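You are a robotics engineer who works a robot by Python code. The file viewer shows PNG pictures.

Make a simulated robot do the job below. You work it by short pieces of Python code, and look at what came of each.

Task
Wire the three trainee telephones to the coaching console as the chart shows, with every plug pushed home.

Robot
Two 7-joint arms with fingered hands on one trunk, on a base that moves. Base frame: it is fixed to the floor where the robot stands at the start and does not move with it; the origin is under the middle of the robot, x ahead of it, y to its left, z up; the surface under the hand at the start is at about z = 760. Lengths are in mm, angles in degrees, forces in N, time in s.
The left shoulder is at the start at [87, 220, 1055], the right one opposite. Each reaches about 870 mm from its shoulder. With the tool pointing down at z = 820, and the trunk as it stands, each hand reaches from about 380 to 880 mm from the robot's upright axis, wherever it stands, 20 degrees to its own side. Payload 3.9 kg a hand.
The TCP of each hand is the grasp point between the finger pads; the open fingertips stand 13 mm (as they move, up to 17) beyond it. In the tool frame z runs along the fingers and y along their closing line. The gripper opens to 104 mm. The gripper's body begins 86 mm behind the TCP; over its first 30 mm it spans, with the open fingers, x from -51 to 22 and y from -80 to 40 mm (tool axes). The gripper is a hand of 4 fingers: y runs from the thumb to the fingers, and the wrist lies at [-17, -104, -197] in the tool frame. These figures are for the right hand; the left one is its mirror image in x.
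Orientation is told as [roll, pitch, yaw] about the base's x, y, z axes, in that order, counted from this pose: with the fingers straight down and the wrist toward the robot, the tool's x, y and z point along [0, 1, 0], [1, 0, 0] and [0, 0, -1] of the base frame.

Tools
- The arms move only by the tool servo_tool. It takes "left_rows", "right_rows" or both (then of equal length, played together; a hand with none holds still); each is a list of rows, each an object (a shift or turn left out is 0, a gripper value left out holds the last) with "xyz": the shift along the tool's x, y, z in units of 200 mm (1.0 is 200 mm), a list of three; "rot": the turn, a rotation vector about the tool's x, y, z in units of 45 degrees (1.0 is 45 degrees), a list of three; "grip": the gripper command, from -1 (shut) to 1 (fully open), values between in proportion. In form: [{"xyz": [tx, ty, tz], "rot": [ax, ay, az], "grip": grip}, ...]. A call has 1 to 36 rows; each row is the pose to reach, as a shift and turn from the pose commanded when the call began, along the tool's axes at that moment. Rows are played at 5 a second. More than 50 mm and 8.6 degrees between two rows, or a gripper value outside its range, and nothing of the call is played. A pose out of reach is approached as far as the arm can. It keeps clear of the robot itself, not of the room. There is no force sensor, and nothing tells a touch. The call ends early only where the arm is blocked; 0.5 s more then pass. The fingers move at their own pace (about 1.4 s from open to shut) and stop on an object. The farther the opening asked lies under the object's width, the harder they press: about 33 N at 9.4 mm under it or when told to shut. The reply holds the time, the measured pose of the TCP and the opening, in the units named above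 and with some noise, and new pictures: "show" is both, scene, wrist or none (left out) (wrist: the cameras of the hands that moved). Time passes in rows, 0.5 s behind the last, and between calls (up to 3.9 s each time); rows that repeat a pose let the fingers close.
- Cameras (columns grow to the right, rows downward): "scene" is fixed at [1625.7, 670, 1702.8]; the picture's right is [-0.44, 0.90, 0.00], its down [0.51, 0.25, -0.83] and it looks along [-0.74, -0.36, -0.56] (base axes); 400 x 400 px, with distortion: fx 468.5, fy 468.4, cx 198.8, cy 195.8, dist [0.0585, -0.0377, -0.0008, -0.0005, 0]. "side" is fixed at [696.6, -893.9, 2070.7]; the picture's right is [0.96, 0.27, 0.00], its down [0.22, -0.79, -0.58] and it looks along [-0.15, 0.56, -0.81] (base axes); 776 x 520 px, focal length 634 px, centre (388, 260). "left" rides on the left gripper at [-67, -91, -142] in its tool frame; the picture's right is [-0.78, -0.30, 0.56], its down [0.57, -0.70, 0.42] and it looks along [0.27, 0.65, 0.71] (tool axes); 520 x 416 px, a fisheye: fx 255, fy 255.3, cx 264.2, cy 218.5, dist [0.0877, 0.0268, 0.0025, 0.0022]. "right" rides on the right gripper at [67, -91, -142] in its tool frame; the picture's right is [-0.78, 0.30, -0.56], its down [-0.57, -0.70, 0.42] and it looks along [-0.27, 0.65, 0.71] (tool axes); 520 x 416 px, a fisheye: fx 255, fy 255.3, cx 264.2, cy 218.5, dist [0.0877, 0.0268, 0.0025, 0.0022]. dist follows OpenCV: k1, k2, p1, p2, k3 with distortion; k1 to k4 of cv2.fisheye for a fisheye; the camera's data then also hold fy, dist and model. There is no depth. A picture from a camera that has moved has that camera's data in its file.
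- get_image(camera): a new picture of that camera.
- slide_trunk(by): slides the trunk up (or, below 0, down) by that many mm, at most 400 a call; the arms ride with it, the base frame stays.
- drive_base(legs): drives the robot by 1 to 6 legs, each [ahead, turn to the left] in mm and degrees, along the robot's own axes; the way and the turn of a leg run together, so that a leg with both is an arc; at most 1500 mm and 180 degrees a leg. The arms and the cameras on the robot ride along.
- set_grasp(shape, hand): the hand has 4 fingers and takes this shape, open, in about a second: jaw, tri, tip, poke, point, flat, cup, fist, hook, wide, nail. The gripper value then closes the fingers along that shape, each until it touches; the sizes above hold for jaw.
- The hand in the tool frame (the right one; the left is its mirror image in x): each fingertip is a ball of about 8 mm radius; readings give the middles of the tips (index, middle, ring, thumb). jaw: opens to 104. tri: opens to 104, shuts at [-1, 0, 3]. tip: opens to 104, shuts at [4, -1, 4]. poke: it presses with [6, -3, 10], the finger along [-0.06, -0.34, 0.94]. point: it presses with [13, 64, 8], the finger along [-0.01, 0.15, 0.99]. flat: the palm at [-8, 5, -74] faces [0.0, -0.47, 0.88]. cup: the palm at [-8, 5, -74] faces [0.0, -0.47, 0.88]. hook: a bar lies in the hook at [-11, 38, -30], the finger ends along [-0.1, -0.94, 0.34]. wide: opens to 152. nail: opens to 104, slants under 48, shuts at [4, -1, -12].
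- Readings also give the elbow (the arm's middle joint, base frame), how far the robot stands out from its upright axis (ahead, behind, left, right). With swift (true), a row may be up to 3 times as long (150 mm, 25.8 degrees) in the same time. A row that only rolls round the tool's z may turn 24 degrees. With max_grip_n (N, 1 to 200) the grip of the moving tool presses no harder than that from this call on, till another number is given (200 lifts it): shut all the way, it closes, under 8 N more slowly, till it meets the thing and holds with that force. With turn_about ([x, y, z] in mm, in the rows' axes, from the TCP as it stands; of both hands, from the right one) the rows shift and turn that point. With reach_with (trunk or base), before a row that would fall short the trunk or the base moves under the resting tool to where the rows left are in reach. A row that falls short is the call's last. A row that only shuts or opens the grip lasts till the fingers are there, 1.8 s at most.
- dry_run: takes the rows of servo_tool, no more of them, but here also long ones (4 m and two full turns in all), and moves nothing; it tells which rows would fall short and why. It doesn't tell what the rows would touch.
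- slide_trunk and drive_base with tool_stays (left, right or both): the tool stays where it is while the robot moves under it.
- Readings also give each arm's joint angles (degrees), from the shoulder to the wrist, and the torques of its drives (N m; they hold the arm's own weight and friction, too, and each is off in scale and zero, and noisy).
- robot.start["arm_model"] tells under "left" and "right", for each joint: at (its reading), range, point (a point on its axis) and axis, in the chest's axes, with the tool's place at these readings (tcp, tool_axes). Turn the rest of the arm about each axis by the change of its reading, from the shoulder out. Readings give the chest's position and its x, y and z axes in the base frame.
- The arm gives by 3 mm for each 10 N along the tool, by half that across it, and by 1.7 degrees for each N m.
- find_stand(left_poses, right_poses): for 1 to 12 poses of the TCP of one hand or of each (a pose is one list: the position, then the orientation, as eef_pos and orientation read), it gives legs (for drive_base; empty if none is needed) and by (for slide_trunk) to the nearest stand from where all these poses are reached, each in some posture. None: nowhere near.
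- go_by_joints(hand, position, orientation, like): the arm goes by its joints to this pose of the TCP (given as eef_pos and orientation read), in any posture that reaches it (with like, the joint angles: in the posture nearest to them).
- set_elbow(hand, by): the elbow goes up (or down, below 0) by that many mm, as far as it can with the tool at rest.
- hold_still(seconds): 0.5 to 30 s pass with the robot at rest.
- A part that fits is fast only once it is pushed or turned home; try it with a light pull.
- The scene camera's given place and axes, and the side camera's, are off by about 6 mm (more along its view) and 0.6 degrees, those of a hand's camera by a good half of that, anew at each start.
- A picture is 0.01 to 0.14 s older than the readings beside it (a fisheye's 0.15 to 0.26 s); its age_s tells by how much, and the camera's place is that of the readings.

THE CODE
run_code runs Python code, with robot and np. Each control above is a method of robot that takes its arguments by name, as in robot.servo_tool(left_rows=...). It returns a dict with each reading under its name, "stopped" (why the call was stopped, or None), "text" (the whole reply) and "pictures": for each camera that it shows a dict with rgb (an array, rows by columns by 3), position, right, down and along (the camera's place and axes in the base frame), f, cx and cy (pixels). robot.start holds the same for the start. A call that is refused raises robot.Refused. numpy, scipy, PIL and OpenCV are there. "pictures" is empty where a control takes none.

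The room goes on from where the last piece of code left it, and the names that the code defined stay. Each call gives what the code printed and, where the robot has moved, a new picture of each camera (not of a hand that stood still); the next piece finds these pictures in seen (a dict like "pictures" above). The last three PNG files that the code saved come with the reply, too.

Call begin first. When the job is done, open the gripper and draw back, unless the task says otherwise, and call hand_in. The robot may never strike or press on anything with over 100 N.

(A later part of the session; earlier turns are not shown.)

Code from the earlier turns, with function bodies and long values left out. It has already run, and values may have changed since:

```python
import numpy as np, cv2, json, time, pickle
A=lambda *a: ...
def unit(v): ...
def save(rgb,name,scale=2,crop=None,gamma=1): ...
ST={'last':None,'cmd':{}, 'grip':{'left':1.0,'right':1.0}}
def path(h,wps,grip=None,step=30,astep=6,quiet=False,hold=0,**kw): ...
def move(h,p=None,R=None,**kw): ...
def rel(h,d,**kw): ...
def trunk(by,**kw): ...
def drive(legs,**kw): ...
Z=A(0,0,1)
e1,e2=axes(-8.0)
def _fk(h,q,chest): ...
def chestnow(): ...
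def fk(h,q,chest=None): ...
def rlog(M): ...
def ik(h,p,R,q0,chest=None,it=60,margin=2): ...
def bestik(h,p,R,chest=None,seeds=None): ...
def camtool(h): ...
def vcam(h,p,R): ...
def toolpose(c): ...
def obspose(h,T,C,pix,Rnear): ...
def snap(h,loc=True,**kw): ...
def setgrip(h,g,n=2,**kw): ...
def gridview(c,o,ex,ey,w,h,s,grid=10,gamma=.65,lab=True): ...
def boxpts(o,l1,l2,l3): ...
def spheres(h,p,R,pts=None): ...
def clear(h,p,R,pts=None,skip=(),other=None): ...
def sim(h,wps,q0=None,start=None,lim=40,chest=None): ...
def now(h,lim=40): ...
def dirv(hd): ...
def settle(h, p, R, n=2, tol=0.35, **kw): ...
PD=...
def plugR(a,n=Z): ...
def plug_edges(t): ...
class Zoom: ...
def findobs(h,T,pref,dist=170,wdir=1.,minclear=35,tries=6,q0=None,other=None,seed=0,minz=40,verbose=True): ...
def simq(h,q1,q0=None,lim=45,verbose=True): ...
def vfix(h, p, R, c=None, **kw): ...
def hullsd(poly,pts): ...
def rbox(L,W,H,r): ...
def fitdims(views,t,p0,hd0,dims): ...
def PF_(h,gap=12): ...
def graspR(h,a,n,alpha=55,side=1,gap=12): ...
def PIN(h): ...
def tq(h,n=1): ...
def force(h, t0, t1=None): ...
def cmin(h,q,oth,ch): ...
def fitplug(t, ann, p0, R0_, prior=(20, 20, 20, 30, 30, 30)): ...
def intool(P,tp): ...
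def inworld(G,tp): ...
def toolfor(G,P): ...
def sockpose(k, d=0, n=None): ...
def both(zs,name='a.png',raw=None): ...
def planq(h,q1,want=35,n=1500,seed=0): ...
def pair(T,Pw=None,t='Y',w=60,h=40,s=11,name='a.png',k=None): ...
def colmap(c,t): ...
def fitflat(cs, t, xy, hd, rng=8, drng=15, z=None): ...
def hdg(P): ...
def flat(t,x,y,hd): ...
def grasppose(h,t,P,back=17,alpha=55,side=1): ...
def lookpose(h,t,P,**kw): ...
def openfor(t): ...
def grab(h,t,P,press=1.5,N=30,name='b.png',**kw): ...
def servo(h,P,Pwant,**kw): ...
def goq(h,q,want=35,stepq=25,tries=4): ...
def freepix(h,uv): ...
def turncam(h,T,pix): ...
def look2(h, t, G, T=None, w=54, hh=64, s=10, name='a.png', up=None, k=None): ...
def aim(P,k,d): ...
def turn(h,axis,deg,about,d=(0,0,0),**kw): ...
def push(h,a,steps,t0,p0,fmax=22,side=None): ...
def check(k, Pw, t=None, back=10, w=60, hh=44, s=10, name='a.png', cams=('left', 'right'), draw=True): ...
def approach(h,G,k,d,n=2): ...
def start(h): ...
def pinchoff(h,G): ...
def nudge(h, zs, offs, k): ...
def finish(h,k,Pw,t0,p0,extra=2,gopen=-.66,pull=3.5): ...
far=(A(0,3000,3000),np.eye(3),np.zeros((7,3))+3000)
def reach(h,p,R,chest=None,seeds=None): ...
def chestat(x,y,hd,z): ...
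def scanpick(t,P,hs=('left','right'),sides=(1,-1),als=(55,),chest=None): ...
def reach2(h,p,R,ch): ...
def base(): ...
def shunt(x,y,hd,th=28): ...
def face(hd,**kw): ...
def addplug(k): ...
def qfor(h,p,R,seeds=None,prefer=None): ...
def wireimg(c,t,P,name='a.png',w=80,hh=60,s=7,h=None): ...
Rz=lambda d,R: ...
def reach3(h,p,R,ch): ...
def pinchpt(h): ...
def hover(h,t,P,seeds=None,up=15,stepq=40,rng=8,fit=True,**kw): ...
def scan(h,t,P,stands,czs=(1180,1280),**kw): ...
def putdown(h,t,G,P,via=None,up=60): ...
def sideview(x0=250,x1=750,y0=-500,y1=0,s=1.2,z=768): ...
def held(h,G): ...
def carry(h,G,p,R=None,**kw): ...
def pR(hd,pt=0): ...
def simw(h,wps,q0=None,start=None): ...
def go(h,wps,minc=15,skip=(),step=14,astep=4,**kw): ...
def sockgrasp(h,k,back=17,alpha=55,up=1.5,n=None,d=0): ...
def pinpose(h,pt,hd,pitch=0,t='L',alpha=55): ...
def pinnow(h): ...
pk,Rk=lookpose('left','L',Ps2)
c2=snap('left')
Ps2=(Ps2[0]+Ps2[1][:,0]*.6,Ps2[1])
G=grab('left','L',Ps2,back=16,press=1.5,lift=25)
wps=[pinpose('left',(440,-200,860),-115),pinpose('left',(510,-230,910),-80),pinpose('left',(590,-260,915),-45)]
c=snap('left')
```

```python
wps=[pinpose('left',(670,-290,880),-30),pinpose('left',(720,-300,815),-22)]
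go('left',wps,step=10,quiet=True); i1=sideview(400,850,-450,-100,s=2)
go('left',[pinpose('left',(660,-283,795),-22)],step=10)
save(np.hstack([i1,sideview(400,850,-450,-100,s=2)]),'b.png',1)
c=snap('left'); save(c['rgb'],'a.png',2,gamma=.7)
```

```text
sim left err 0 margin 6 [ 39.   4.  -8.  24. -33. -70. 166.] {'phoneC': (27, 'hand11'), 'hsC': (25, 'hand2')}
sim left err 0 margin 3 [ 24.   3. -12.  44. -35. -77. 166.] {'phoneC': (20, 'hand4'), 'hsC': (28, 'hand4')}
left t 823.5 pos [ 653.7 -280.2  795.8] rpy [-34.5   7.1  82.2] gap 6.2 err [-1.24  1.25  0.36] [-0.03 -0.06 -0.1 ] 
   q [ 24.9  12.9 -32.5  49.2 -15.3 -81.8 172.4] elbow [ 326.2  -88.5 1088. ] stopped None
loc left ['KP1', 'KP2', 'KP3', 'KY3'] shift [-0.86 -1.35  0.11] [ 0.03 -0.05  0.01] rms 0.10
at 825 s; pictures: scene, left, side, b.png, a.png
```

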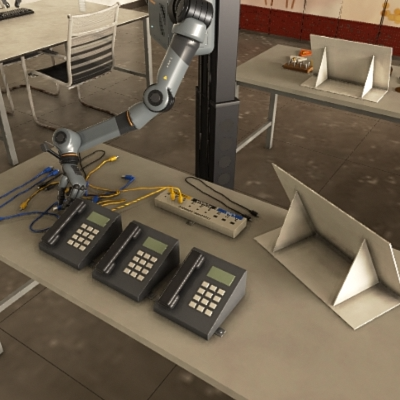

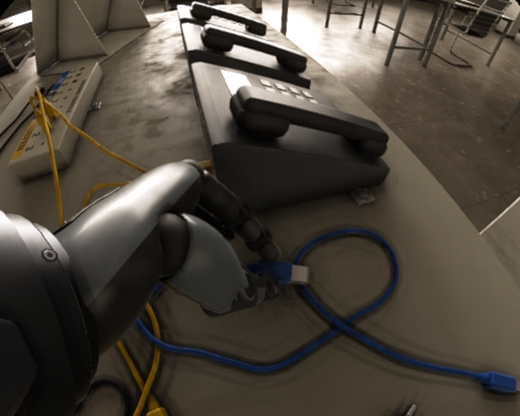

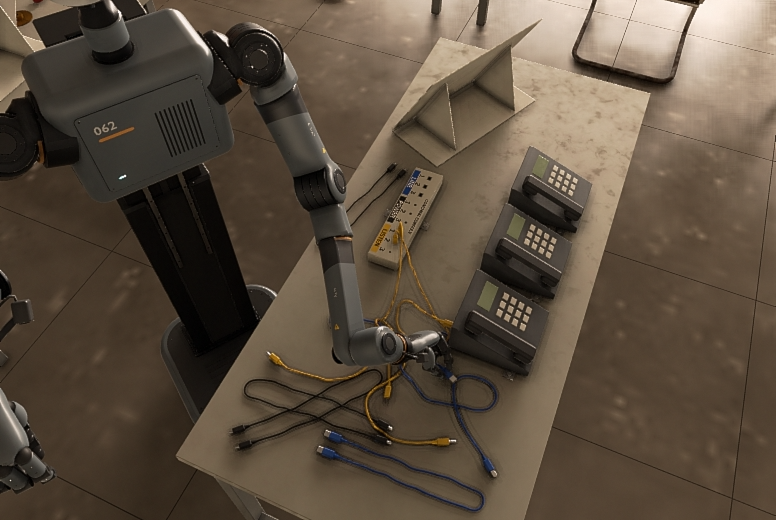

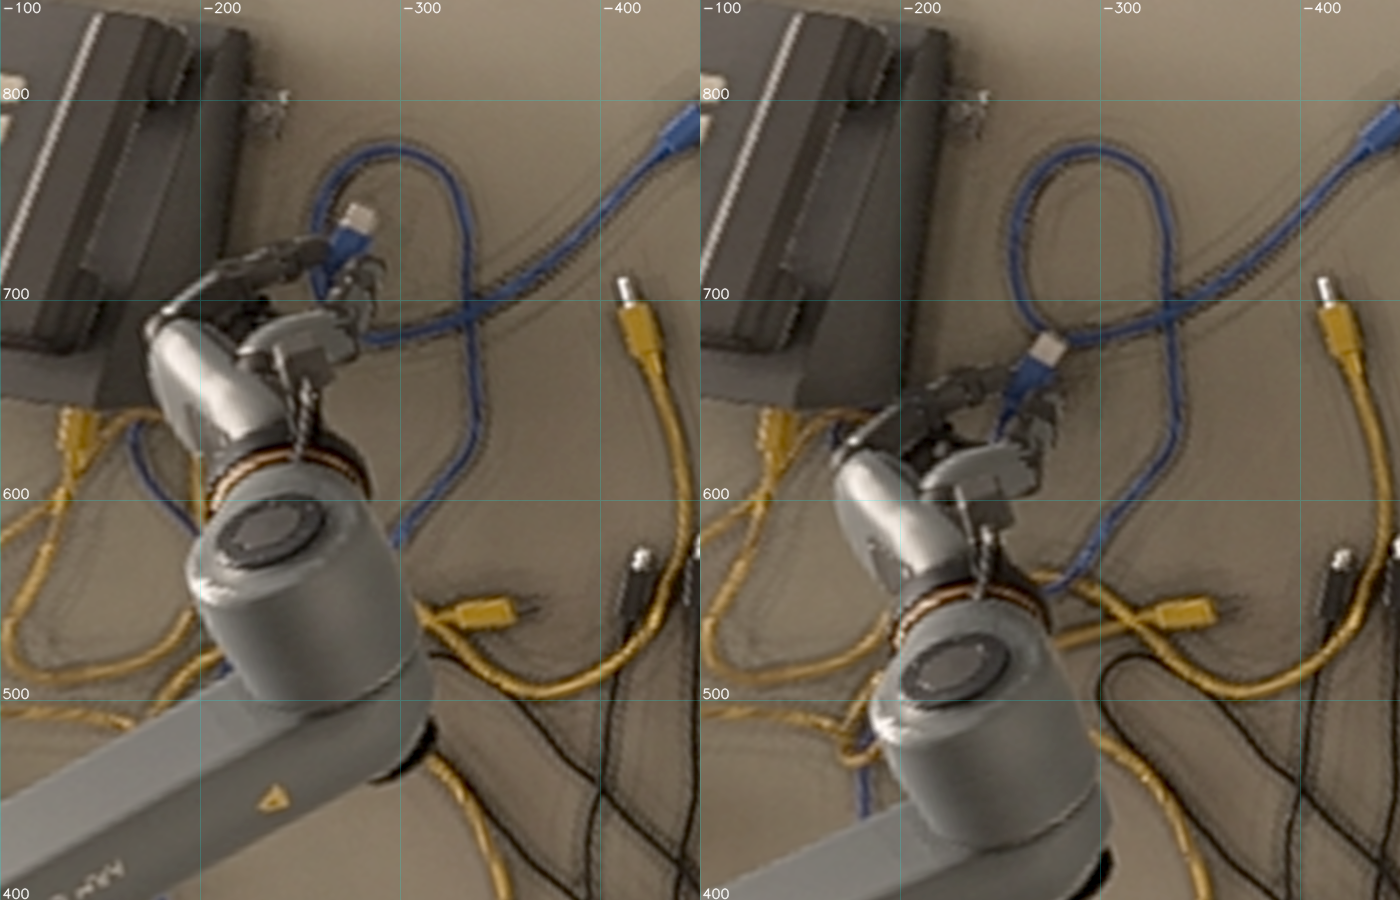

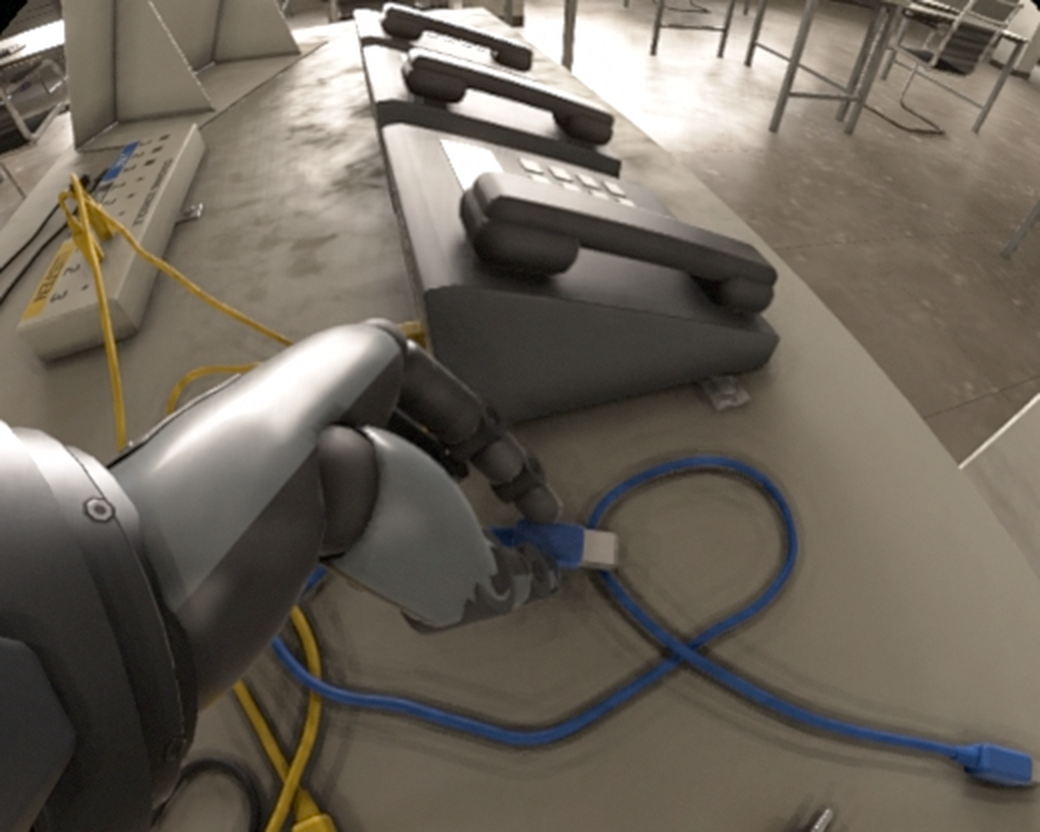

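```python
w=pinpose('left',(642,-288,780),-30)
go('left',[w],step=8,minc=10,quiet=True)
w=pinpose('left',(642,-288,771.5),-30); vfix('left',*w,step=3); setgrip('left',-.54,n=4)
rel('left',(0,0,25),step=8,quiet=True)
go('left',[pinpose('left',(600,-290,880),-45),pinpose('left',(500,-200,860),-70)],step=15,quiet=True)
c=snap('left'); z=Zoom(c,A(570,-265,770),w=220,h=180,s=6,up=(1,0,0)); save(z.im,'a.png',1)
```

```text
sim left err 0 margin 7 [ 19.   8. -24.  52. -28. -75. 165.] {'phoneC': (22, 'hand4'), 'hsC': (32, 'hand4'), 'table': (22, 'hand11')}
vfix d [-1.13  1.22 -9.41] [-0.08  0.02 -0.13]
sim left err 0 margin 14 [-28.  24. -24. 112. -32. -58. 129.] {'phoneC': (26, 'hand4'), 'hsC': (34, 'hand3')}
loc left ['AL', 'AY', 'BL', 'BP', 'BY', 'CL', 'CP'] shift [-0.06 -3.31  0.73] [ 0.04 -0.06  0.07] rms 0.04
at 840 s; pictures: scene, left, side, a.png
```

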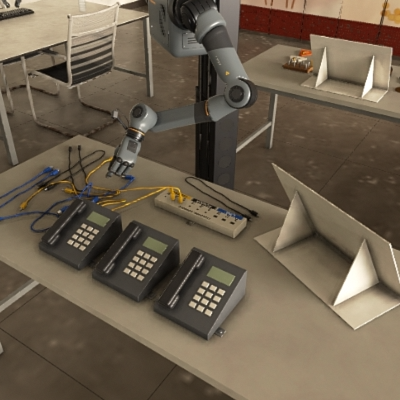

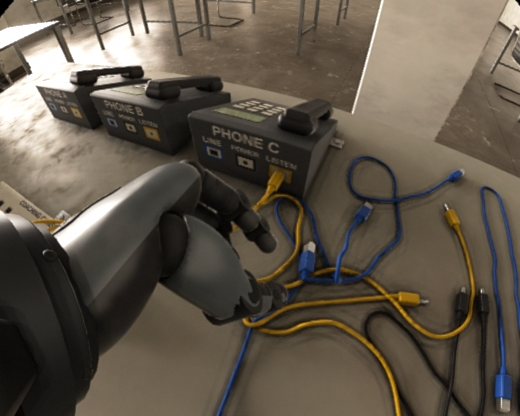

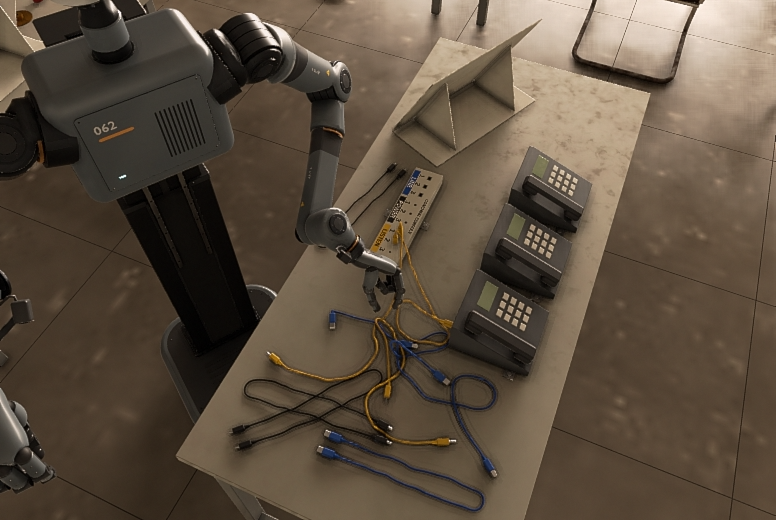

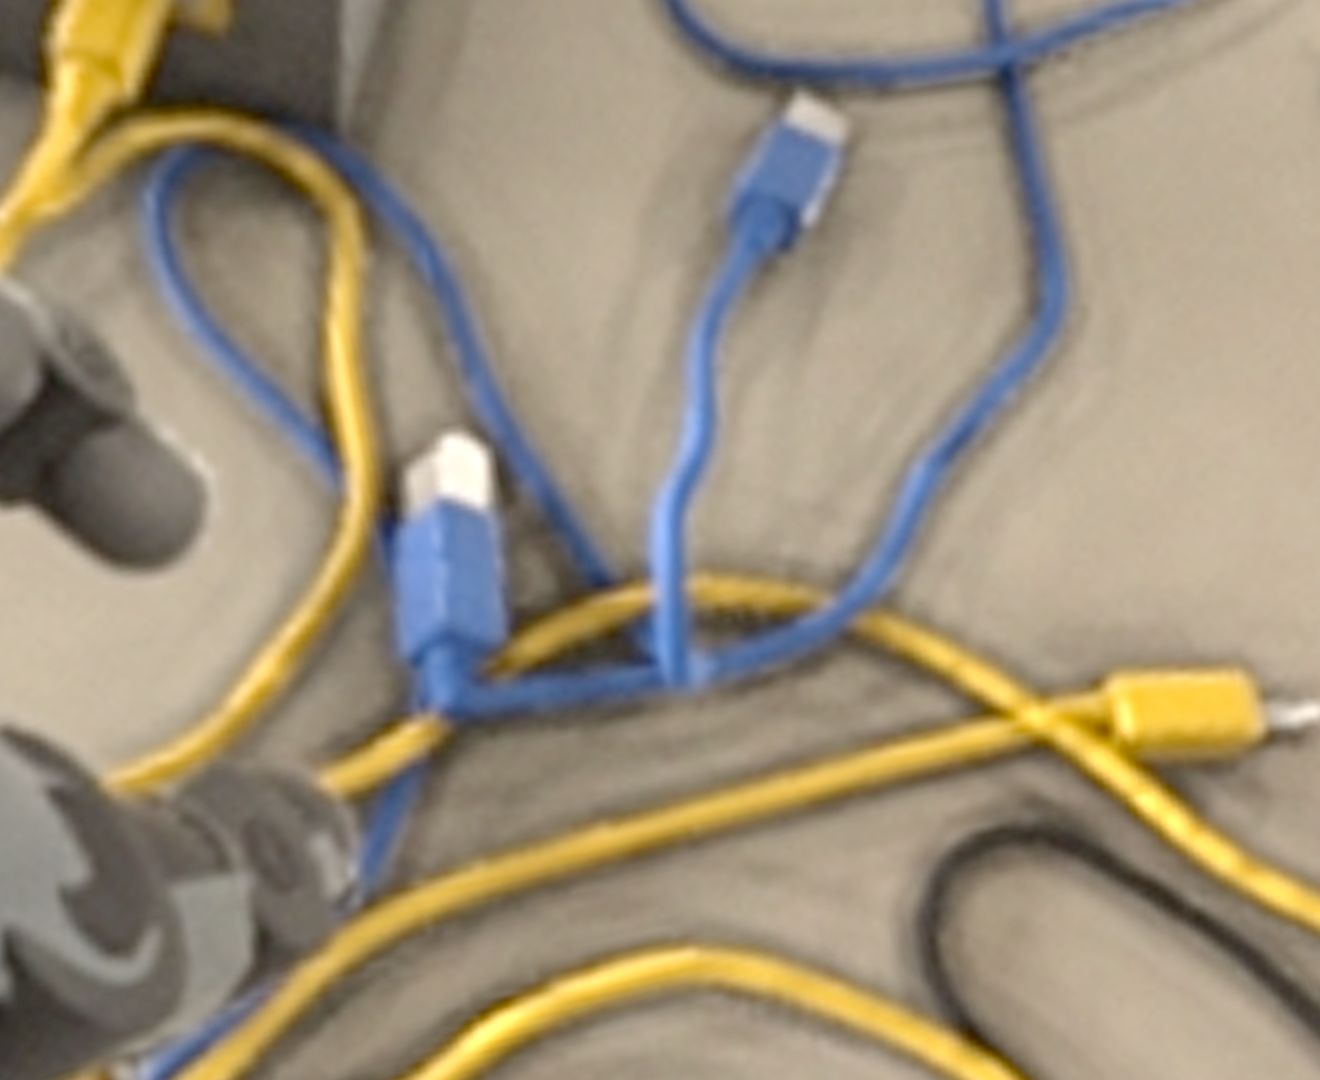

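```python
def scansock(h,k,n,stands,czs=(1180,1280),alpha=55,d=0):
    p,R=sockgrasp(h,k,n=n,alpha=alpha,d=d); print(h,k,np.round(n,1) if n is not None else '',{kk:v for kk,v in clear(h,p,R,other=far).items() if v[0]<45})
    for st in stands:
        for cz in czs:
            r=reach3(h,p,R,chestat(*st,cz))
            if max(r[0][0],r[1][0])>12: print('   ',st,cz,r)
stands=[(-10,-137,-40),(-10,-137,-10),(-10,-137,15),(10,30,-20),(10,30,10),(-30,-300,10)]
for k in ('KL3','KL1'):
    scansock('left',k,-e1,stands); scansock('left',k,e1,stands); scansock('right',k,-e1,stands+[(30,200,-10),(30,200,20)])
```

```text
left KL3 [-1.   0.1 -0. ] {'chart': (40, 'hand17'), 'console': (7, 'hand5'), 'table': (37, 'hand18')}
    (-10, -137, -40) 1180 [(19, [-43, 3, 65, 110, 110, -79, -135]), (19, [-31, 109, -77, 111, 78, 88, -60])]
    (-10, -137, -40) 1280 [(19, [-39, 7, 58, 92, 110, -76, -151]), (19, [-35, 88, -64, 92, 72, 78, -59])]
    (-10, -137, -10) 1180 [(19, [-32, 36, 25, 113, 111, -55, -130]), (19, [-14, 102, -50, 112, 54, 46, -47])]
    (-10, -137, -10) 1280 [(19, [-25, 30, 20, 95, 110, -59, -144]), (19, [-3, 83, -63, 94, 45, 46, -46])]
    (-10, -137, 15) 1180 [(19, [2, 44, -11, 103, 106, -50, -124]), (19, [40, 75, -84, 98, 24, 32, -22])]
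    (-10, -137, 15) 1280 [(19, [5, 33, -12, 84, 106, -55, -140]), (19, [36, 61, -88, 80, 27, 39, -28])]
    (10, 30, -20) 1180 [(17, [18, 103, -83, 117, -106, -45, 120]), (16, [-49, 51, -6, 122, -14, 16, -11])]
    (10, 30, -20) 1280 [(19, [-35, 61, -27, 114, 44, 20, -65]), (19, [-39, 45, -18, 105, -5, 21, -27])]
    (10, 30, 10) 1180 [(19, [3, 57, -41, 124, 72, -13, -86]), (19, [7, 58, -50, 109, -27, 11, 11])]
    (10, 30, 10) 1280 [(19, [2, 45, -39, 107, 102, -19, -127]), (19, [23, 58, -74, 106, 61, 13, -73])]
    (-30, -300, 10) 1180 [(19, [11, 45, 8, 71, 113, -75, -139]), (19, [34, 74, -79, 63, 15, 61, -7])]
    (-30, -300, 10) 1280 [(14, [22, 37, 9, 42, 105, -81, -157]), (19, [36, 53, -92, 33, 25, 73, -14])]
left KL3 [ 1.  -0.1  0. ] {'console': (7, 'hand5'), 'phoneB': (4, 'hand17'), 'hsB': (12, 'hand17'), 'phoneC': (36, 'hand17'), 'plugKY2': (42, 'hand16'), 'plugKY1': (41, 'hand16'), 'table': (37, 'hand18')}
    (-10, -137, -40) 1180 [(4, [35, 92, -85, 94, 93, -110, 125]), (21, [41, 0, 90, 93, 68, 93, -150])]
    (-10, -137, -40) 1280 [(11, [32, 75, -89, 74, 91, -103, 122]), (19, [45, 70, -115, 50, -78, 96, -81])]
right KL3 [-1.   0.1 -0. ] {'console': (7, 'hand5'), 'table': (37, 'hand18')}
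    (-10, -137, 15) 1180 [(26, [60, 4, -98, 71, -18, -66, 56]), (21, [37, -2, -74, 67, -41, -56, 37])]
    (-10, -137, 15) 1280 [(16, [50, -7, -102, 45, -30, -55, 68]), (16, [40, -6, -68, 60, 139, 51, -146])]
    (10, 30, -20) 1180 [(22, [55, -1, -102, 80, -31, -49, 49]), (20, [28, -3, -84, 79, -42, -37, 22])]
    (10, 30, -20) 1280 [(16, [36, -7, -96, 56, -60, -34, 59]), (17, [45, -6, -89, 73, 146, 41, -147])]
    (10, 30, 10) 1180 [(43, [36, 27, -86, 101, -40, -62, 42]), (38, [8, 15, -63, 98, -52, -45, 18])]
    (10, 30, 10) 1280 [(44, [42, 22, -100, 82, -44, -61, 64]), (27, [-2, 5, -50, 77, -83, -26, 38])]
    (30, 200, -10) 1180 [(33, [49, 42, -101, 111, -46, -49, 55]), (33, [5, 29, -64, 111, -41, -28, 7])]
    (30, 200, -10) 1280 [(46, [34, 34, -93, 90, -66, -39, 65]), (32, [-13, 9, -47, 90, -47, -4, -10])]
    (30, 200, 20) 1180 [(21, [-36, 24, -31, 123, -57, -18, 8]), (21, [-36, 22, -31, 123, -55, -17, 5])]
    (30, 200, 20) 1280 [(39, [25, 59, -96, 105, -64, -63, 75]), (21, [-40, -1, -22, 105, -39, 3, -28])]
left KL1 [-1.   0.1 -0. ] {'chart': (-11, 'hand17'), 'console': (7, 'hand5'), 'table': (37, 'hand18')}
left KL1 [ 1.  -0.1  0. ] {'chart': (35, 'hand1'), 'console': (7, 'hand5'), 'phoneB': (4, 'hand17'), 'hsB': (12, 'hand17'), 'table': (37, 'hand18')}
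    (-10, -137, -40) 1180 [(7, [21, 93, -74, 87, 87, -108, 116]), (17, [34, 8, 88, 87, 76, 93, -153])]
    (-10, -137, -40) 1280 [(12, [22, 74, -79, 66, 84, -102, 113]), (17, [39, 70, -115, 41, -78, 93, -89])]
right KL1 [-1.   0.1 -0. ] {'chart': (35, 'hand2'), 'console': (7, 'hand5'), 'table': (37, 'hand18')}
    (10, 30, 10) 1180 [(17, [20, 8, -68, 86, -49, -50, 25]), (17, [20, 8, -68, 87, -49, -50, 25])]
    (10, 30, 10) 1280 [(17, [11, -1, -58, 65, -77, -34, 43]), (17, [36, 11, -76, 84, 143, 55, -147])]
    (30, 200, -10) 1180 [(17, [2, 14, -63, 103, -39, -29, -5]), (17, [12, 20, -69, 103, -43, -34, 11])]
    (30, 200, -10) 1280 [(17, [-15, -4, -47, 83, -44, -5, -24]), (17, [43, 24, -90, 99, 144, 47, -141])]
    (30, 200, 20) 1180 [(17, [-21, 26, -42, 118, -59, -32, 15]), (17, [-23, 23, -41, 117, -58, -30, 12])]
    (30, 200, 20) 1280 [(17, [30, 49, -97, 100, -56, -65, 69]), (17, [16, 49, -70, 118, 134, 57, -140])]
at 840 s; pictures: none, as the robot has not moved
```

```python
Pq,sc=fitflat([c],'L',(798,-468),-45,rng=14,drng=20); wireimg(c,'L',Pq,w=100,hh=70,s=6)
b=base(); print(b)
stands=[(b[0],b[1],hd) for hd in (-45,-60)]+[(b[0]+d*np.cos(np.radians(-70)),b[1]+d*np.sin(np.radians(-70)),hd) for d in (70,) for hd in (-55,-70)]
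scan('left','L',Pq,stands,czs=(1130,1220))
Gq=intool(Pq,grasppose('left','L',Pq))
for st in stands:
    print(np.round(st),[reach3('left',*toolfor(Gq,(A(p),pR(hd,pt))),chestat(*st,1450))[0] for p,hd,pt in (((480,-330,1400),-50,50),((560,-250,1520),-40,60))])
```

```text
flat fit [ 799.58 -462.19  -41.98] score 0.73
[  -9.2 -136.3  -41.9]
left {'table': (14, 'hand11')}
  [-9.0, -136.0, -45.0] 1130 [(21, [59, 18, -48, 27, 12, -72, 150]), (28, [56, 6, 32, 39, 127, 69, -62])]
  [-9.0, -136.0, -45.0] 1220 [(-1, None), (-1, None)]
  [-9.0, -136.0, -60.0] 1130 [(34, [34, 24, -2, 53, -19, -81, 137]), (45, [72, 58, -100, 48, -115, 65, -23])]
  [-9.0, -136.0, -60.0] 1220 [(23, [44, 11, 34, 26, -59, -58, 141]), (34, [39, 12, 42, 48, 129, 63, -62])]
  [15.0, -202.0, -55.0] 1130 [(30, [25, 21, -2, 69, -21, -85, 134]), (44, [75, 64, -102, 65, -119, 67, -15])]
  [15.0, -202.0, -55.0] 1220 [(29, [26, 19, -6, 54, -22, -73, 143]), (43, [66, 52, -102, 49, -121, 59, -14])]
  [15.0, -202.0, -70.0] 1130 [(28, [9, 26, 14, 82, -19, -86, 131]), (43, [67, 87, -103, 77, -120, 63, -10])]
  [15.0, -202.0, -70.0] 1220 [(32, [9, 24, 11, 68, -21, -74, 139]), (43, [57, 74, -101, 64, -121, 56, -6])]
[  -9. -136.  -45.] [(4, [-8, -1, -36, 140, -69, -80, 140]), (-1, None)]
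[  -9. -136.  -60.] [(-1, None), (-1, None)]
[  15. -202.  -55.] [(-1, None), (-1, None)]
[  15. -202.  -70.] [(-1, None), (-1, None)]
at 840 s; pictures: a.png
```

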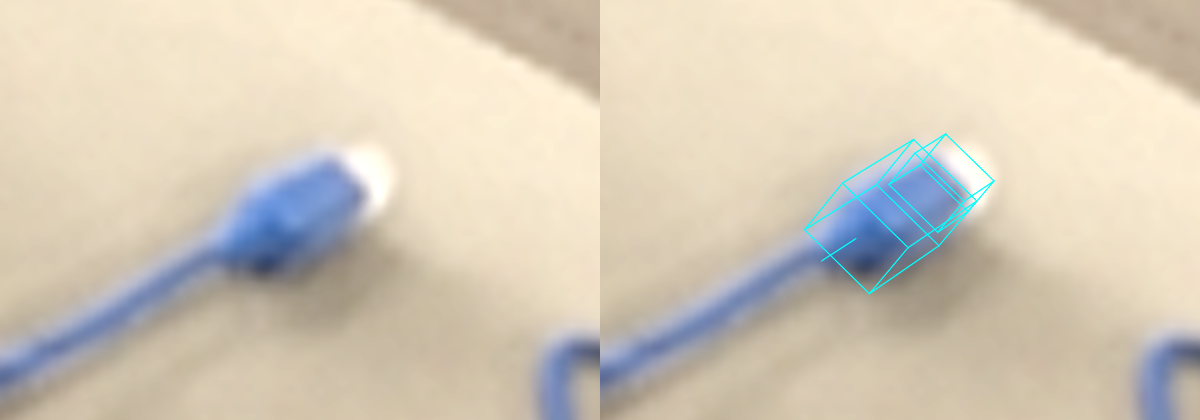

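```python
go('left',[pinpose('left',(560,-230,950),-60)],step=20,quiet=True)
drive([[0,-26.],[60,0]])
go('left',[(ST['cmd']['left'][0]+A(100,-40,100),None)],step=25,quiet=True)
trunk(-120)
Pq,c=hover('left','L',Pq,seeds=[[9,24,11,68,-21,-74,139]])
```

```text
sim left err 0 margin 26 [-13.  26. -23. 118. -22. -81. 128.] {}
base [11.9, -192.8, -67.8] None
sim left err 0 margin 24 [  1.  35. -10. 117.  -3. -89. 118.] {}
trunk [10.6, -191.5, 1213.9] None
qfor [ 14.  13.  24.  92. -32. -90. 117.] margin 25
goq vias 0 clear 35
left t 849.9 pos [ 753.8 -420.1  906. ] rpy [-34.4   7.3  62.3] gap 23.8 err [ 0.82  0.78 -1.14] [-0.18  0.13 -0.03] 
   q [ 14.3  12.6  25.1  91.3 -33.1 -89.7 115.9] elbow [ 349.  -241.5  950.1] stopped None
left clear {}
left clear {}
no sockets seen
flat fit [ 798.1  -460.96  -46.71] score 0.85
at 852 s; pictures: scene, right, left, side, a.png
```

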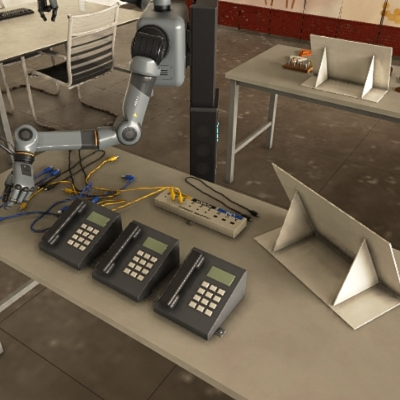

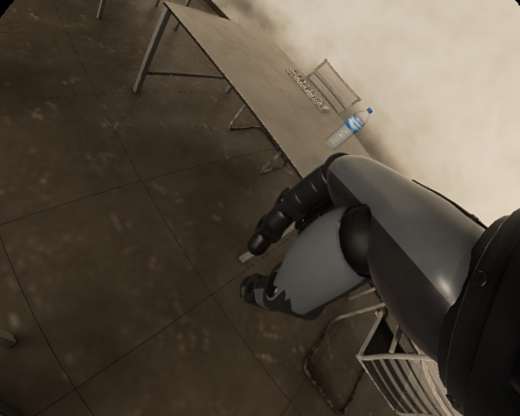

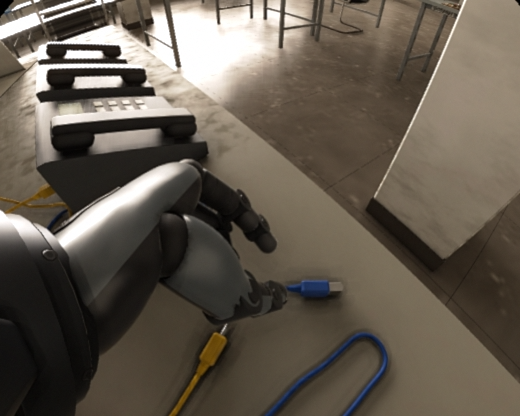

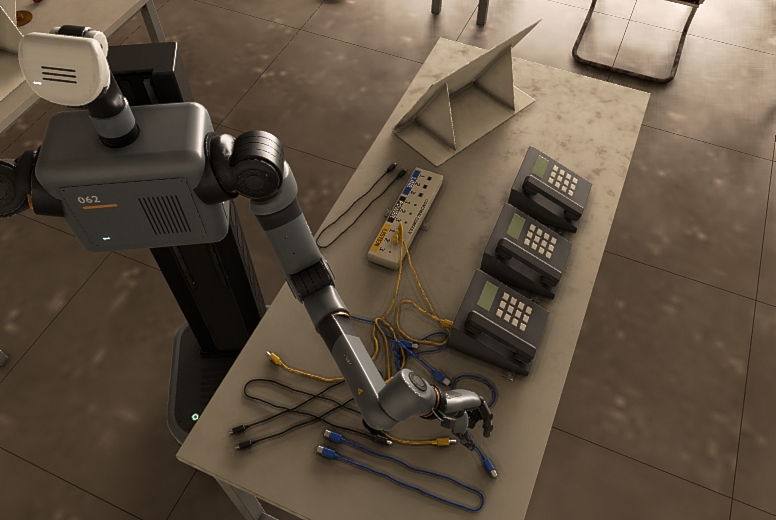

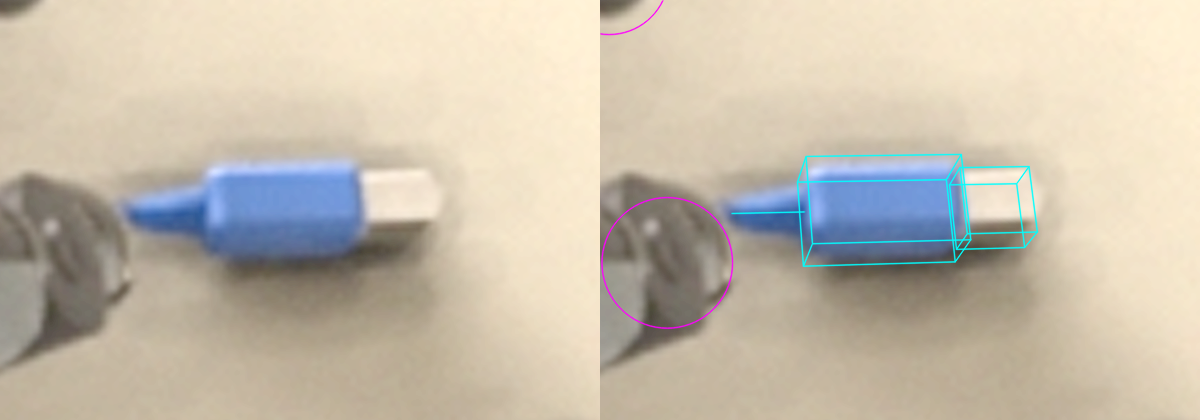

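```python
def scoop(h,P,finger=3,lat0=-17,z0=774,run=19,rise=11,g=-.1):
    # tip a plug that stands on its narrow side, with the thumb (3) or the index (0)
    r=setgrip(h,g,n=4); tips=A(r[h+'_fingertips']); p,R=grasppose(h,'L',P)
    a=P[1][:,0]; u=R@(tips[0]-tips[3]); u=u-a*(u@a); u[2]=0; u=unit(u)*(1 if finger==3 else -1)
    s=P[0]-a*12+u*lat0; s[2]=z0; p=s-R@tips[finger]
    print('other tip',p+R@tips[3-finger])
    vfix(h,p+A(0,0,25)-u*2,R,step=12); vfix(h,p-u*2,R,step=5)
    path(h,[(ST['cmd'][h][0]+u*5,None),(ST['cmd'][h][0]+u*(2+run)+Z*rise,None)],step=1.5,quiet=True)
    rel(h,(0,0,25),step=8,quiet=True)
    return u
def relook(h,t,P,rng=8,name='a.png',z=None,up=15):
    setgrip(h,openfor(t),n=2); pk,Rk=lookpose(h,t,P); move(h,pk+A(0,0,up),Rk,step=15,quiet=True)
    c=snap(h); P,sc=fitflat([c],t,P[0],hdg(P),rng=rng,z=z); P=(P[0]+{'Y':1.2,'P':0,'L':.5}[t]*P[1][:,0],P[1])
    wireimg(c,t,P,name,h=h,w=100,hh=70,s=6); return P,c
u=scoop('left',Pq)
Pq,c=relook('left','L',(Pq[0]+u*13,Pq[1]),rng=14)
```

```text
other tip [ 818.52 -416.49  771.5 ]
vfix d [ 39.43 -15.9  -24.39] [-0.03 -0.19 -4.74]
vfix d [  0.4   -0.96 -25.52] [-0.11  0.26 -0.1 ]
no sockets seen
flat fit [ 805.08 -450.77  -39.34] score 0.85
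at 865 s; pictures: scene, left, side, a.png
```

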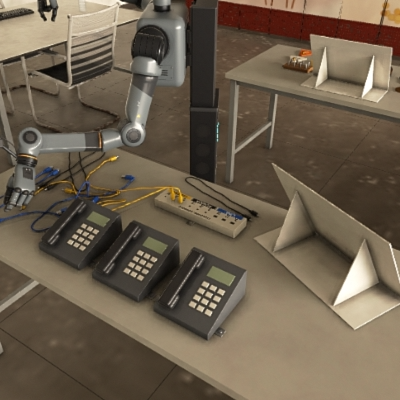

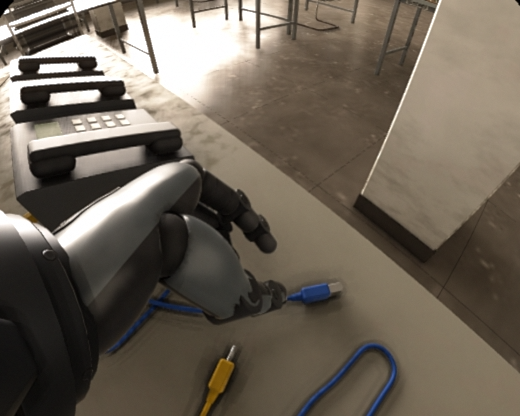

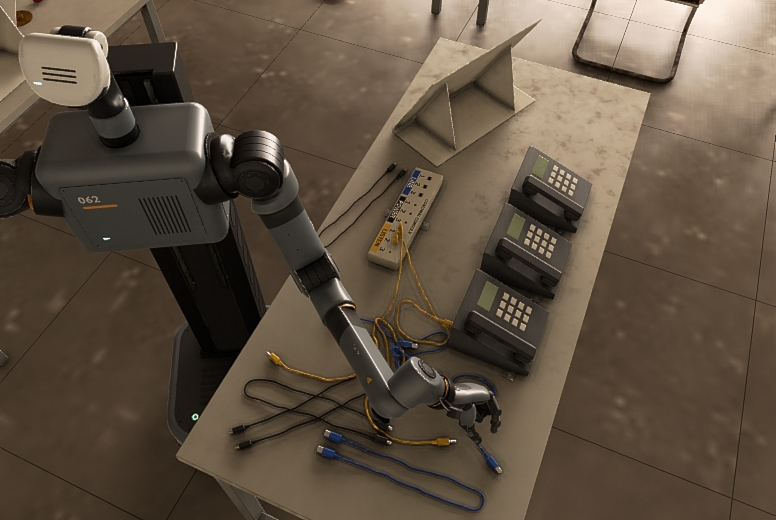

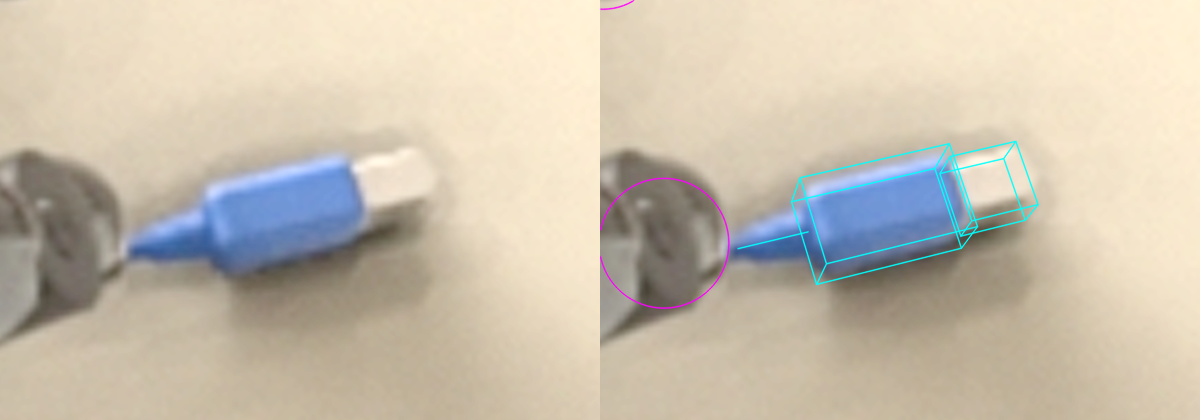

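```python
u=scoop('left',Pq,finger=0,z0=773.5,run=20,rise=13)
Pq,c=relook('left','L',(Pq[0]+u*13,Pq[1]),rng=14)
```

```text
other tip [ 772.97 -482.87  775.78]
vfix d [ 21.79 -44.37 -23.28] [ 0.05 -0.15  7.53]
vfix d [ -0.21   1.94 -25.18] [-0.12  0.1  -0.04]
no sockets seen
flat fit [ 803.54 -451.16  -39.06] score 0.86
at 880 s; pictures: scene, left, side, a.png
```

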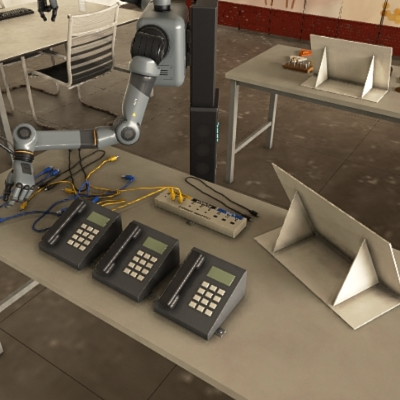

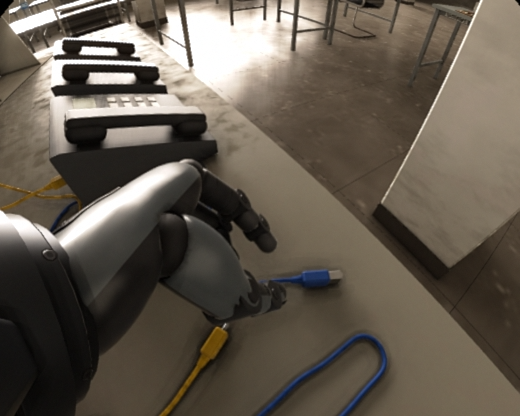

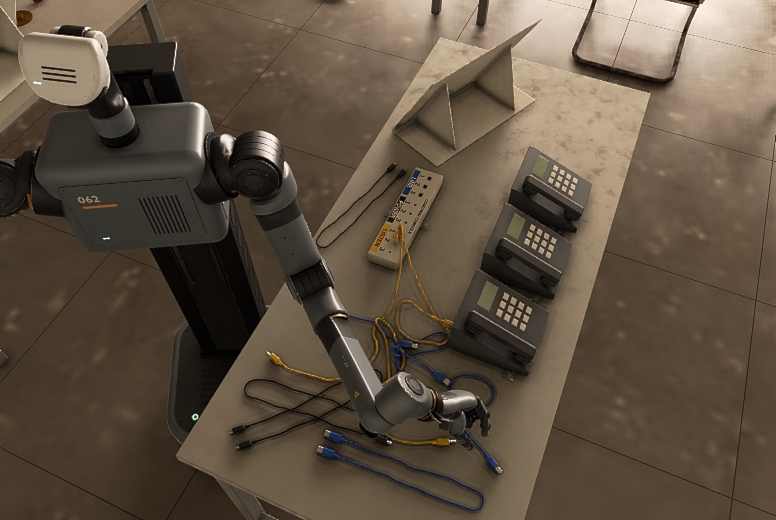

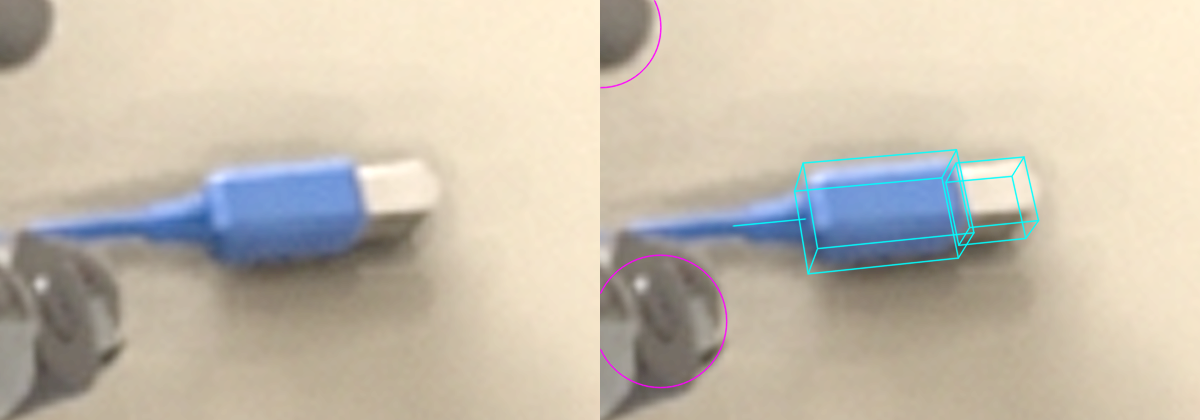

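```python
stands=[(-10,-137,-40),(-10,-137,-10),(-10,-137,15),(10,30,-20),(10,30,10),(-30,-300,10),(-30,-300,-20)]
for k in ('KL1','KL3'):
    scansock('left',k,-e2,stands)
b=base()
Pn=(Pq[0]+A(0,0,1.7),Pq[1]); Gq=intool(Pn,grasppose('left','Y',Pn))
for p in ((430,-450,1350),(480,-420,1500)):
    for hd in (-60,-90,-120):
        for pt in (30,60,80):
            r=reach3('left',*toolfor(Gq,(A(p),pR(hd,pt))),chestat(*b,1480))
            if r[0][0]>10: print(p,hd,pt,r[0])
```

```text
left KL1 [-0.1 -1.  -0. ] {'console': (3, 'hand18'), 'plugKY2': (42, 'hand18'), 'plugKY1': (29, 'hand16'), 'table': (37, 'hand18')}
    (-10, -137, -40) 1180 [(17, [-18, 110, -73, 127, -7, -89, 123]), (17, [-48, -2, 24, 117, -57, -43, 36])]
    (-10, -137, -40) 1280 [(25, [-16, 88, -72, 107, -12, -89, 118]), (13, [-53, 43, 7, 113, 144, 71, -120])]
    (-10, -137, -10) 1180 [(27, [-21, 43, -19, 111, -44, -71, 44]), (27, [-23, 18, -6, 110, -56, -57, 29])]
    (-10, -137, -10) 1280 [(27, [-19, 30, -19, 91, -59, -60, 54]), (27, [-21, 8, 0, 90, -76, -43, 44])]
    (-10, -137, 15) 1180 [(27, [10, 30, -42, 96, -45, -68, 35]), (27, [4, 21, -33, 95, -51, -61, 28])]
    (-10, -137, 15) 1280 [(27, [7, 20, -38, 75, -61, -56, 48]), (27, [1, 9, -24, 74, -73, -46, 43])]
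    (10, 30, -20) 1180 [(24, [-20, 28, -29, 115, -57, -90, 42]), (27, [-25, 12, -20, 113, -69, -77, 35])]
    (10, 30, -20) 1280 [(27, [-18, 25, -32, 96, -60, -84, 56]), (27, [-17, 29, -24, 114, 127, 87, -142])]
    (10, 30, 10) 1180 [(27, [9, 17, -53, 96, -55, -86, 36]), (27, [2, 9, -45, 94, -65, -78, 31])]
    (10, 30, 10) 1280 [(27, [7, 12, -53, 77, -61, -77, 50]), (25, [11, 18, -49, 96, 129, 83, -147])]
    (-30, -300, 10) 1180 [(27, [3, 37, -19, 87, -38, -45, 32]), (27, [2, 29, -12, 87, -41, -42, 25])]
    (-30, -300, 10) 1280 [(27, [5, 22, -9, 65, -68, -30, 48]), (27, [5, 9, 9, 64, -82, -20, 41])]
    (-30, -300, -20) 1180 [(27, [-33, 26, 21, 99, -41, -36, 32]), (27, [-25, 12, 30, 100, -38, -30, 12])]
    (-30, -300, -20) 1280 [(27, [-24, 16, 26, 78, -72, -22, 52]), (16, [-1, -7, 59, 81, -53, -4, -4])]
left KL3 [-0.1 -1.  -0. ] {'console': (3, 'hand18'), 'plugKY2': (29, 'hand16'), 'plugKY1': (-2, 'hand15'), 'table': (37, 'hand18')}
    (-10, -137, -40) 1180 [(12, [-16, 104, -68, 132, -5, -99, 116]), (15, [-50, 3, 11, 121, -61, -56, 41])]
    (-10, -137, -40) 1280 [(24, [-40, 63, -33, 106, -31, -90, 91]), (21, [-43, -2, 15, 100, -76, -48, 57])]
    (-10, -137, -10) 1180 [(31, [-16, 39, -27, 113, -48, -80, 43]), (33, [-22, 17, -15, 111, -61, -65, 31])]
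    (-10, -137, -10) 1280 [(45, [-15, 29, -28, 93, -59, -70, 54]), (31, [-21, 8, -10, 91, -76, -53, 46])]
    (-10, -137, 15) 1180 [(39, [11, 25, -48, 97, -48, -75, 36]), (38, [4, 16, -39, 95, -56, -67, 29])]
    (-10, -137, 15) 1280 [(40, [7, 17, -45, 77, -61, -64, 49]), (29, [1, 7, -32, 75, -74, -54, 44])]
    (10, 30, -20) 1180 [(22, [-16, 17, -33, 110, -66, -92, 38]), (30, [-20, 8, -27, 109, -73, -84, 35])]
    (10, 30, -20) 1280 [(26, [-13, 18, -36, 92, -64, -89, 55]), (27, [-19, 5, -25, 90, -78, -77, 51])]
    (10, 30, 10) 1180 [(24, [10, 8, -57, 90, -59, -90, 37]), (25, [3, 2, -50, 89, -68, -83, 33])]
    (10, 30, 10) 1280 [(28, [10, 6, -59, 71, -61, -84, 52]), (25, [12, 10, -52, 91, 123, 87, -147])]
    (-30, -300, 10) 1180 [(49, [2, 37, -26, 94, -40, -55, 35]), (49, [0, 27, -18, 93, -45, -49, 26])]
    (-30, -300, 10) 1280 [(54, [20, 51, -63, 77, -36, -61, 70]), (33, [0, 10, -4, 72, -75, -31, 41])]
    (-30, -300, -20) 1180 [(30, [-3, 103, -68, 113, -16, -74, 103]), (34, [-30, 11, 21, 107, -47, -38, 21])]
    (-30, -300, -20) 1280 [(43, [-23, 71, -38, 91, -33, -68, 89]), (16, [-33, 53, -1, 103, 148, 59, -128])]
at 880 s; pictures: none, as the robot has not moved
```

```python
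for al in (55,50,45):
    p,R=grasppose('left','Y',Pn,alpha=al); p=p+A(0,0,1); print(al,clear('left',p,R,other=far)['table'], clear('left',*sockgrasp('left','KL1',n=-e2,alpha=al),other=far)['console'])
Gq=intool(Pn,grasppose('left','Y',Pn,alpha=48))
LS=[[20,10,-35,75,-25,-85,140],[40,40,-60,90,0,-80,120],[20,50,-60,110,0,-30,80],[30,30,-40,120,-30,-30,120],[50,50,-80,110,-20,-40,130]]
def reachm(h,p,R,ch,seeds=LS):
    best=(-1,None)
    for s in seeds:
        q,e,m,pts=ik(h,A(p),R,s,ch,it=35)
        if e<2 and pts[3,2]>880 and m>best[0]: best=(int(m),np.round(q).astype(int).tolist())
    return best
for back in (0,80,160):
  st=(b[0]-back*np.cos(np.radians(b[2])),b[1]-back*np.sin(np.radians(b[2])),b[2])
  for p in ((180,-620,1200),(230,-600,1300),(350,-560,1480)):
    o=[]
    for hd in (-90,-120):
        for pt in (10,40):
            r=reachm('left',*toolfor(Gq,(A(p),pR(hd,pt))),chestat(*st,1480)); o.append((hd,pt,r[0]))
    print(back,p,o)
```

```text
55 (14, 'hand11') (3, 'hand18')
50 (9, 'hand11') (7, 'hand5')
45 (3, 'hand11') (7, 'hand5')
0 (180, -620, 1200) [(-90, 10, 16), (-90, 40, -1), (-120, 10, 15), (-120, 40, 26)]
0 (230, -600, 1300) [(-90, 10, 11), (-90, 40, 10), (-120, 10, -1), (-120, 40, 4)]
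0 (350, -560, 1480) [(-90, 10, -1), (-90, 40, -1), (-120, 10, -1), (-120, 40, -1)]
80 (180, -620, 1200) [(-90, 10, 17), (-90, 40, -1), (-120, 10, 25), (-120, 40, 27)]
80 (230, -600, 1300) [(-90, 10, 12), (-90, 40, 14), (-120, 10, 11), (-120, 40, 14)]
80 (350, -560, 1480) [(-90, 10, 2), (-90, 40, 5), (-120, 10, -1), (-120, 40, -1)]
160 (180, -620, 1200) [(-90, 10, 19), (-90, 40, -1), (-120, 10, 37), (-120, 40, 26)]
160 (230, -600, 1300) [(-90, 10, 14), (-90, 40, 13), (-120, 10, 25), (-120, 40, 27)]
160 (350, -560, 1480) [(-90, 10, 4), (-90, 40, 19), (-120, 10, 16), (-120, 40, 12)]
at 880 s; pictures: none, as the robot has not moved
```

```python
Pn,sc=fitflat([c],'L',Pq[0],hdg(Pq),rng=3,z=770)
Pn=(Pn[0]+Pn[1][:,0]*.5,Pn[1])
setgrip('left',-.6,n=2)
PD['N']=dict(L=26,W=11.5,H=15,nl=12,nw=8,nh=11.7,rnd=False)   # a blue plug on its narrow side
G=grab('left','N',Pn,back=17,press=0.5,lift=25,alpha=50)
```

```text
flat fit [ 802.74 -451.37  -39.05] score 0.85
vfix d [ 37.32 -16.22 -27.91] [-4.29 -3.26  2.13]
vfix d [ -0.7    0.07 -18.8 ] [ 0.09 -0.15  0.  ]
vfix d [-0.97  1.89 -6.05] [ 0.06 -0.03  0.01]
F [-0.57 -0.31  2.95]
tool off [-1.52  2.16  0.49]
gaps 2.7 3.0 3.0
at 892 s; pictures: scene, left, side, b.png
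```

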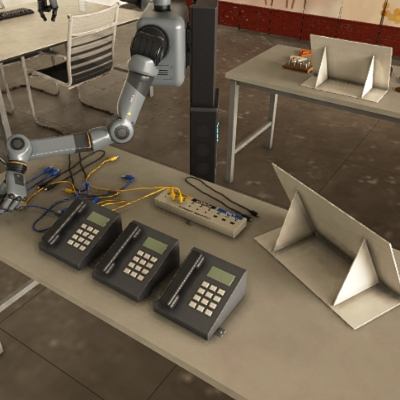

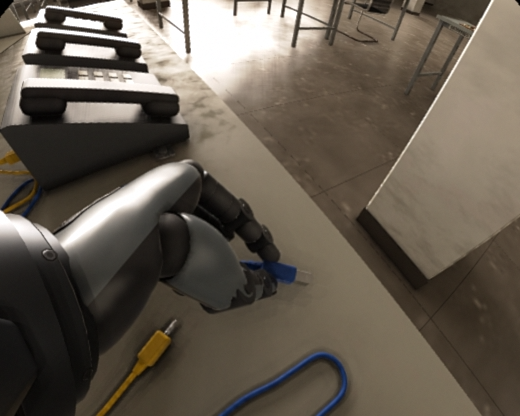

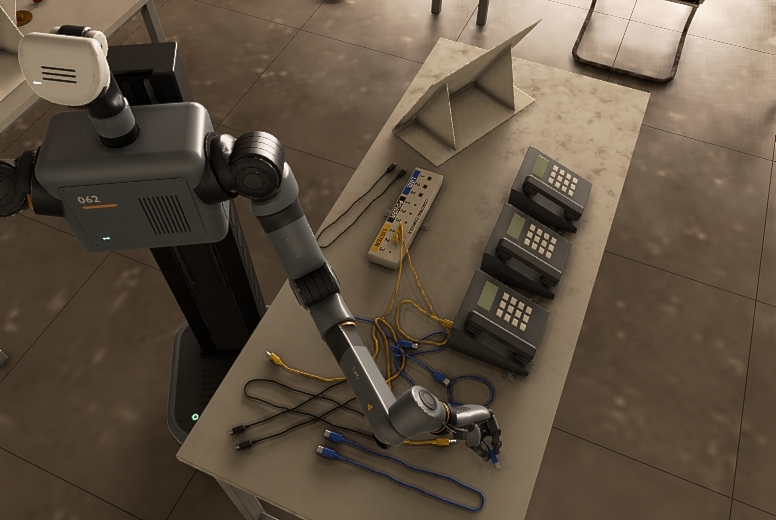

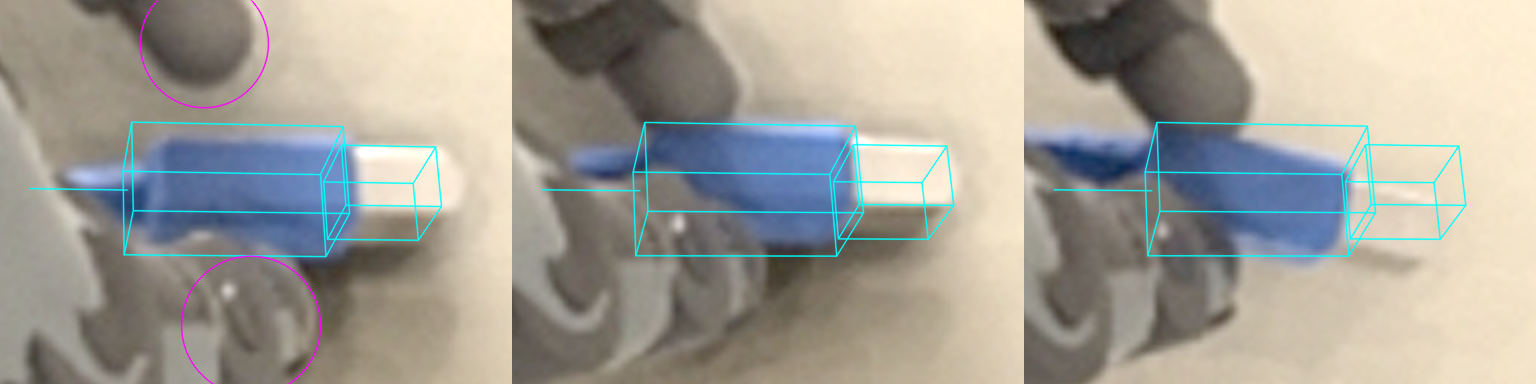

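```python
def W(p,hd,pt=0,G_=None): return toolfor(G if G_ is None else G_,(A(p),pR(hd,pt)))
go('left',[W((790,-500,900),-50,5)],step=12,quiet=True)
trunk(150)
go('left',[W((680,-610,1100),-65,20)],step=14,quiet=True)
trunk(110)
go('left',[W((500,-660,1200),-90,30),W((330,-630,1200),-110,35)],step=14)
save(sideview(300,850,-550,-100,s=2),'a.png',1)
```

```text
sim left err 0 margin 37 [ 15.  14.  22.  86. -30. -76. 123.] {}
trunk [11.2, -192.6, 1363.4] None
sim left err 0 margin 34 [  8.  11.   6.  99. -31. -68. 132.] {}
trunk [11.3, -190.7, 1473.9] None
sim left err 0 margin 21 [-23.  14. -28. 123. -35. -37. 135.] {}
left t 911.4 pos [ 337.4 -608.8 1188. ] rpy [-74.4  16.3 -13. ] gap 2.5 err [-0.07  0.97  0.46] [ 0.07 -0.32 -0.19] 
   q [-23.8  13.3 -27.3 123.6 -34.8 -36.3 134.1] elbow [ 251.6  -59.5 1203. ] stopped None
at 911 s; pictures: scene, right, left, side, a.png
```

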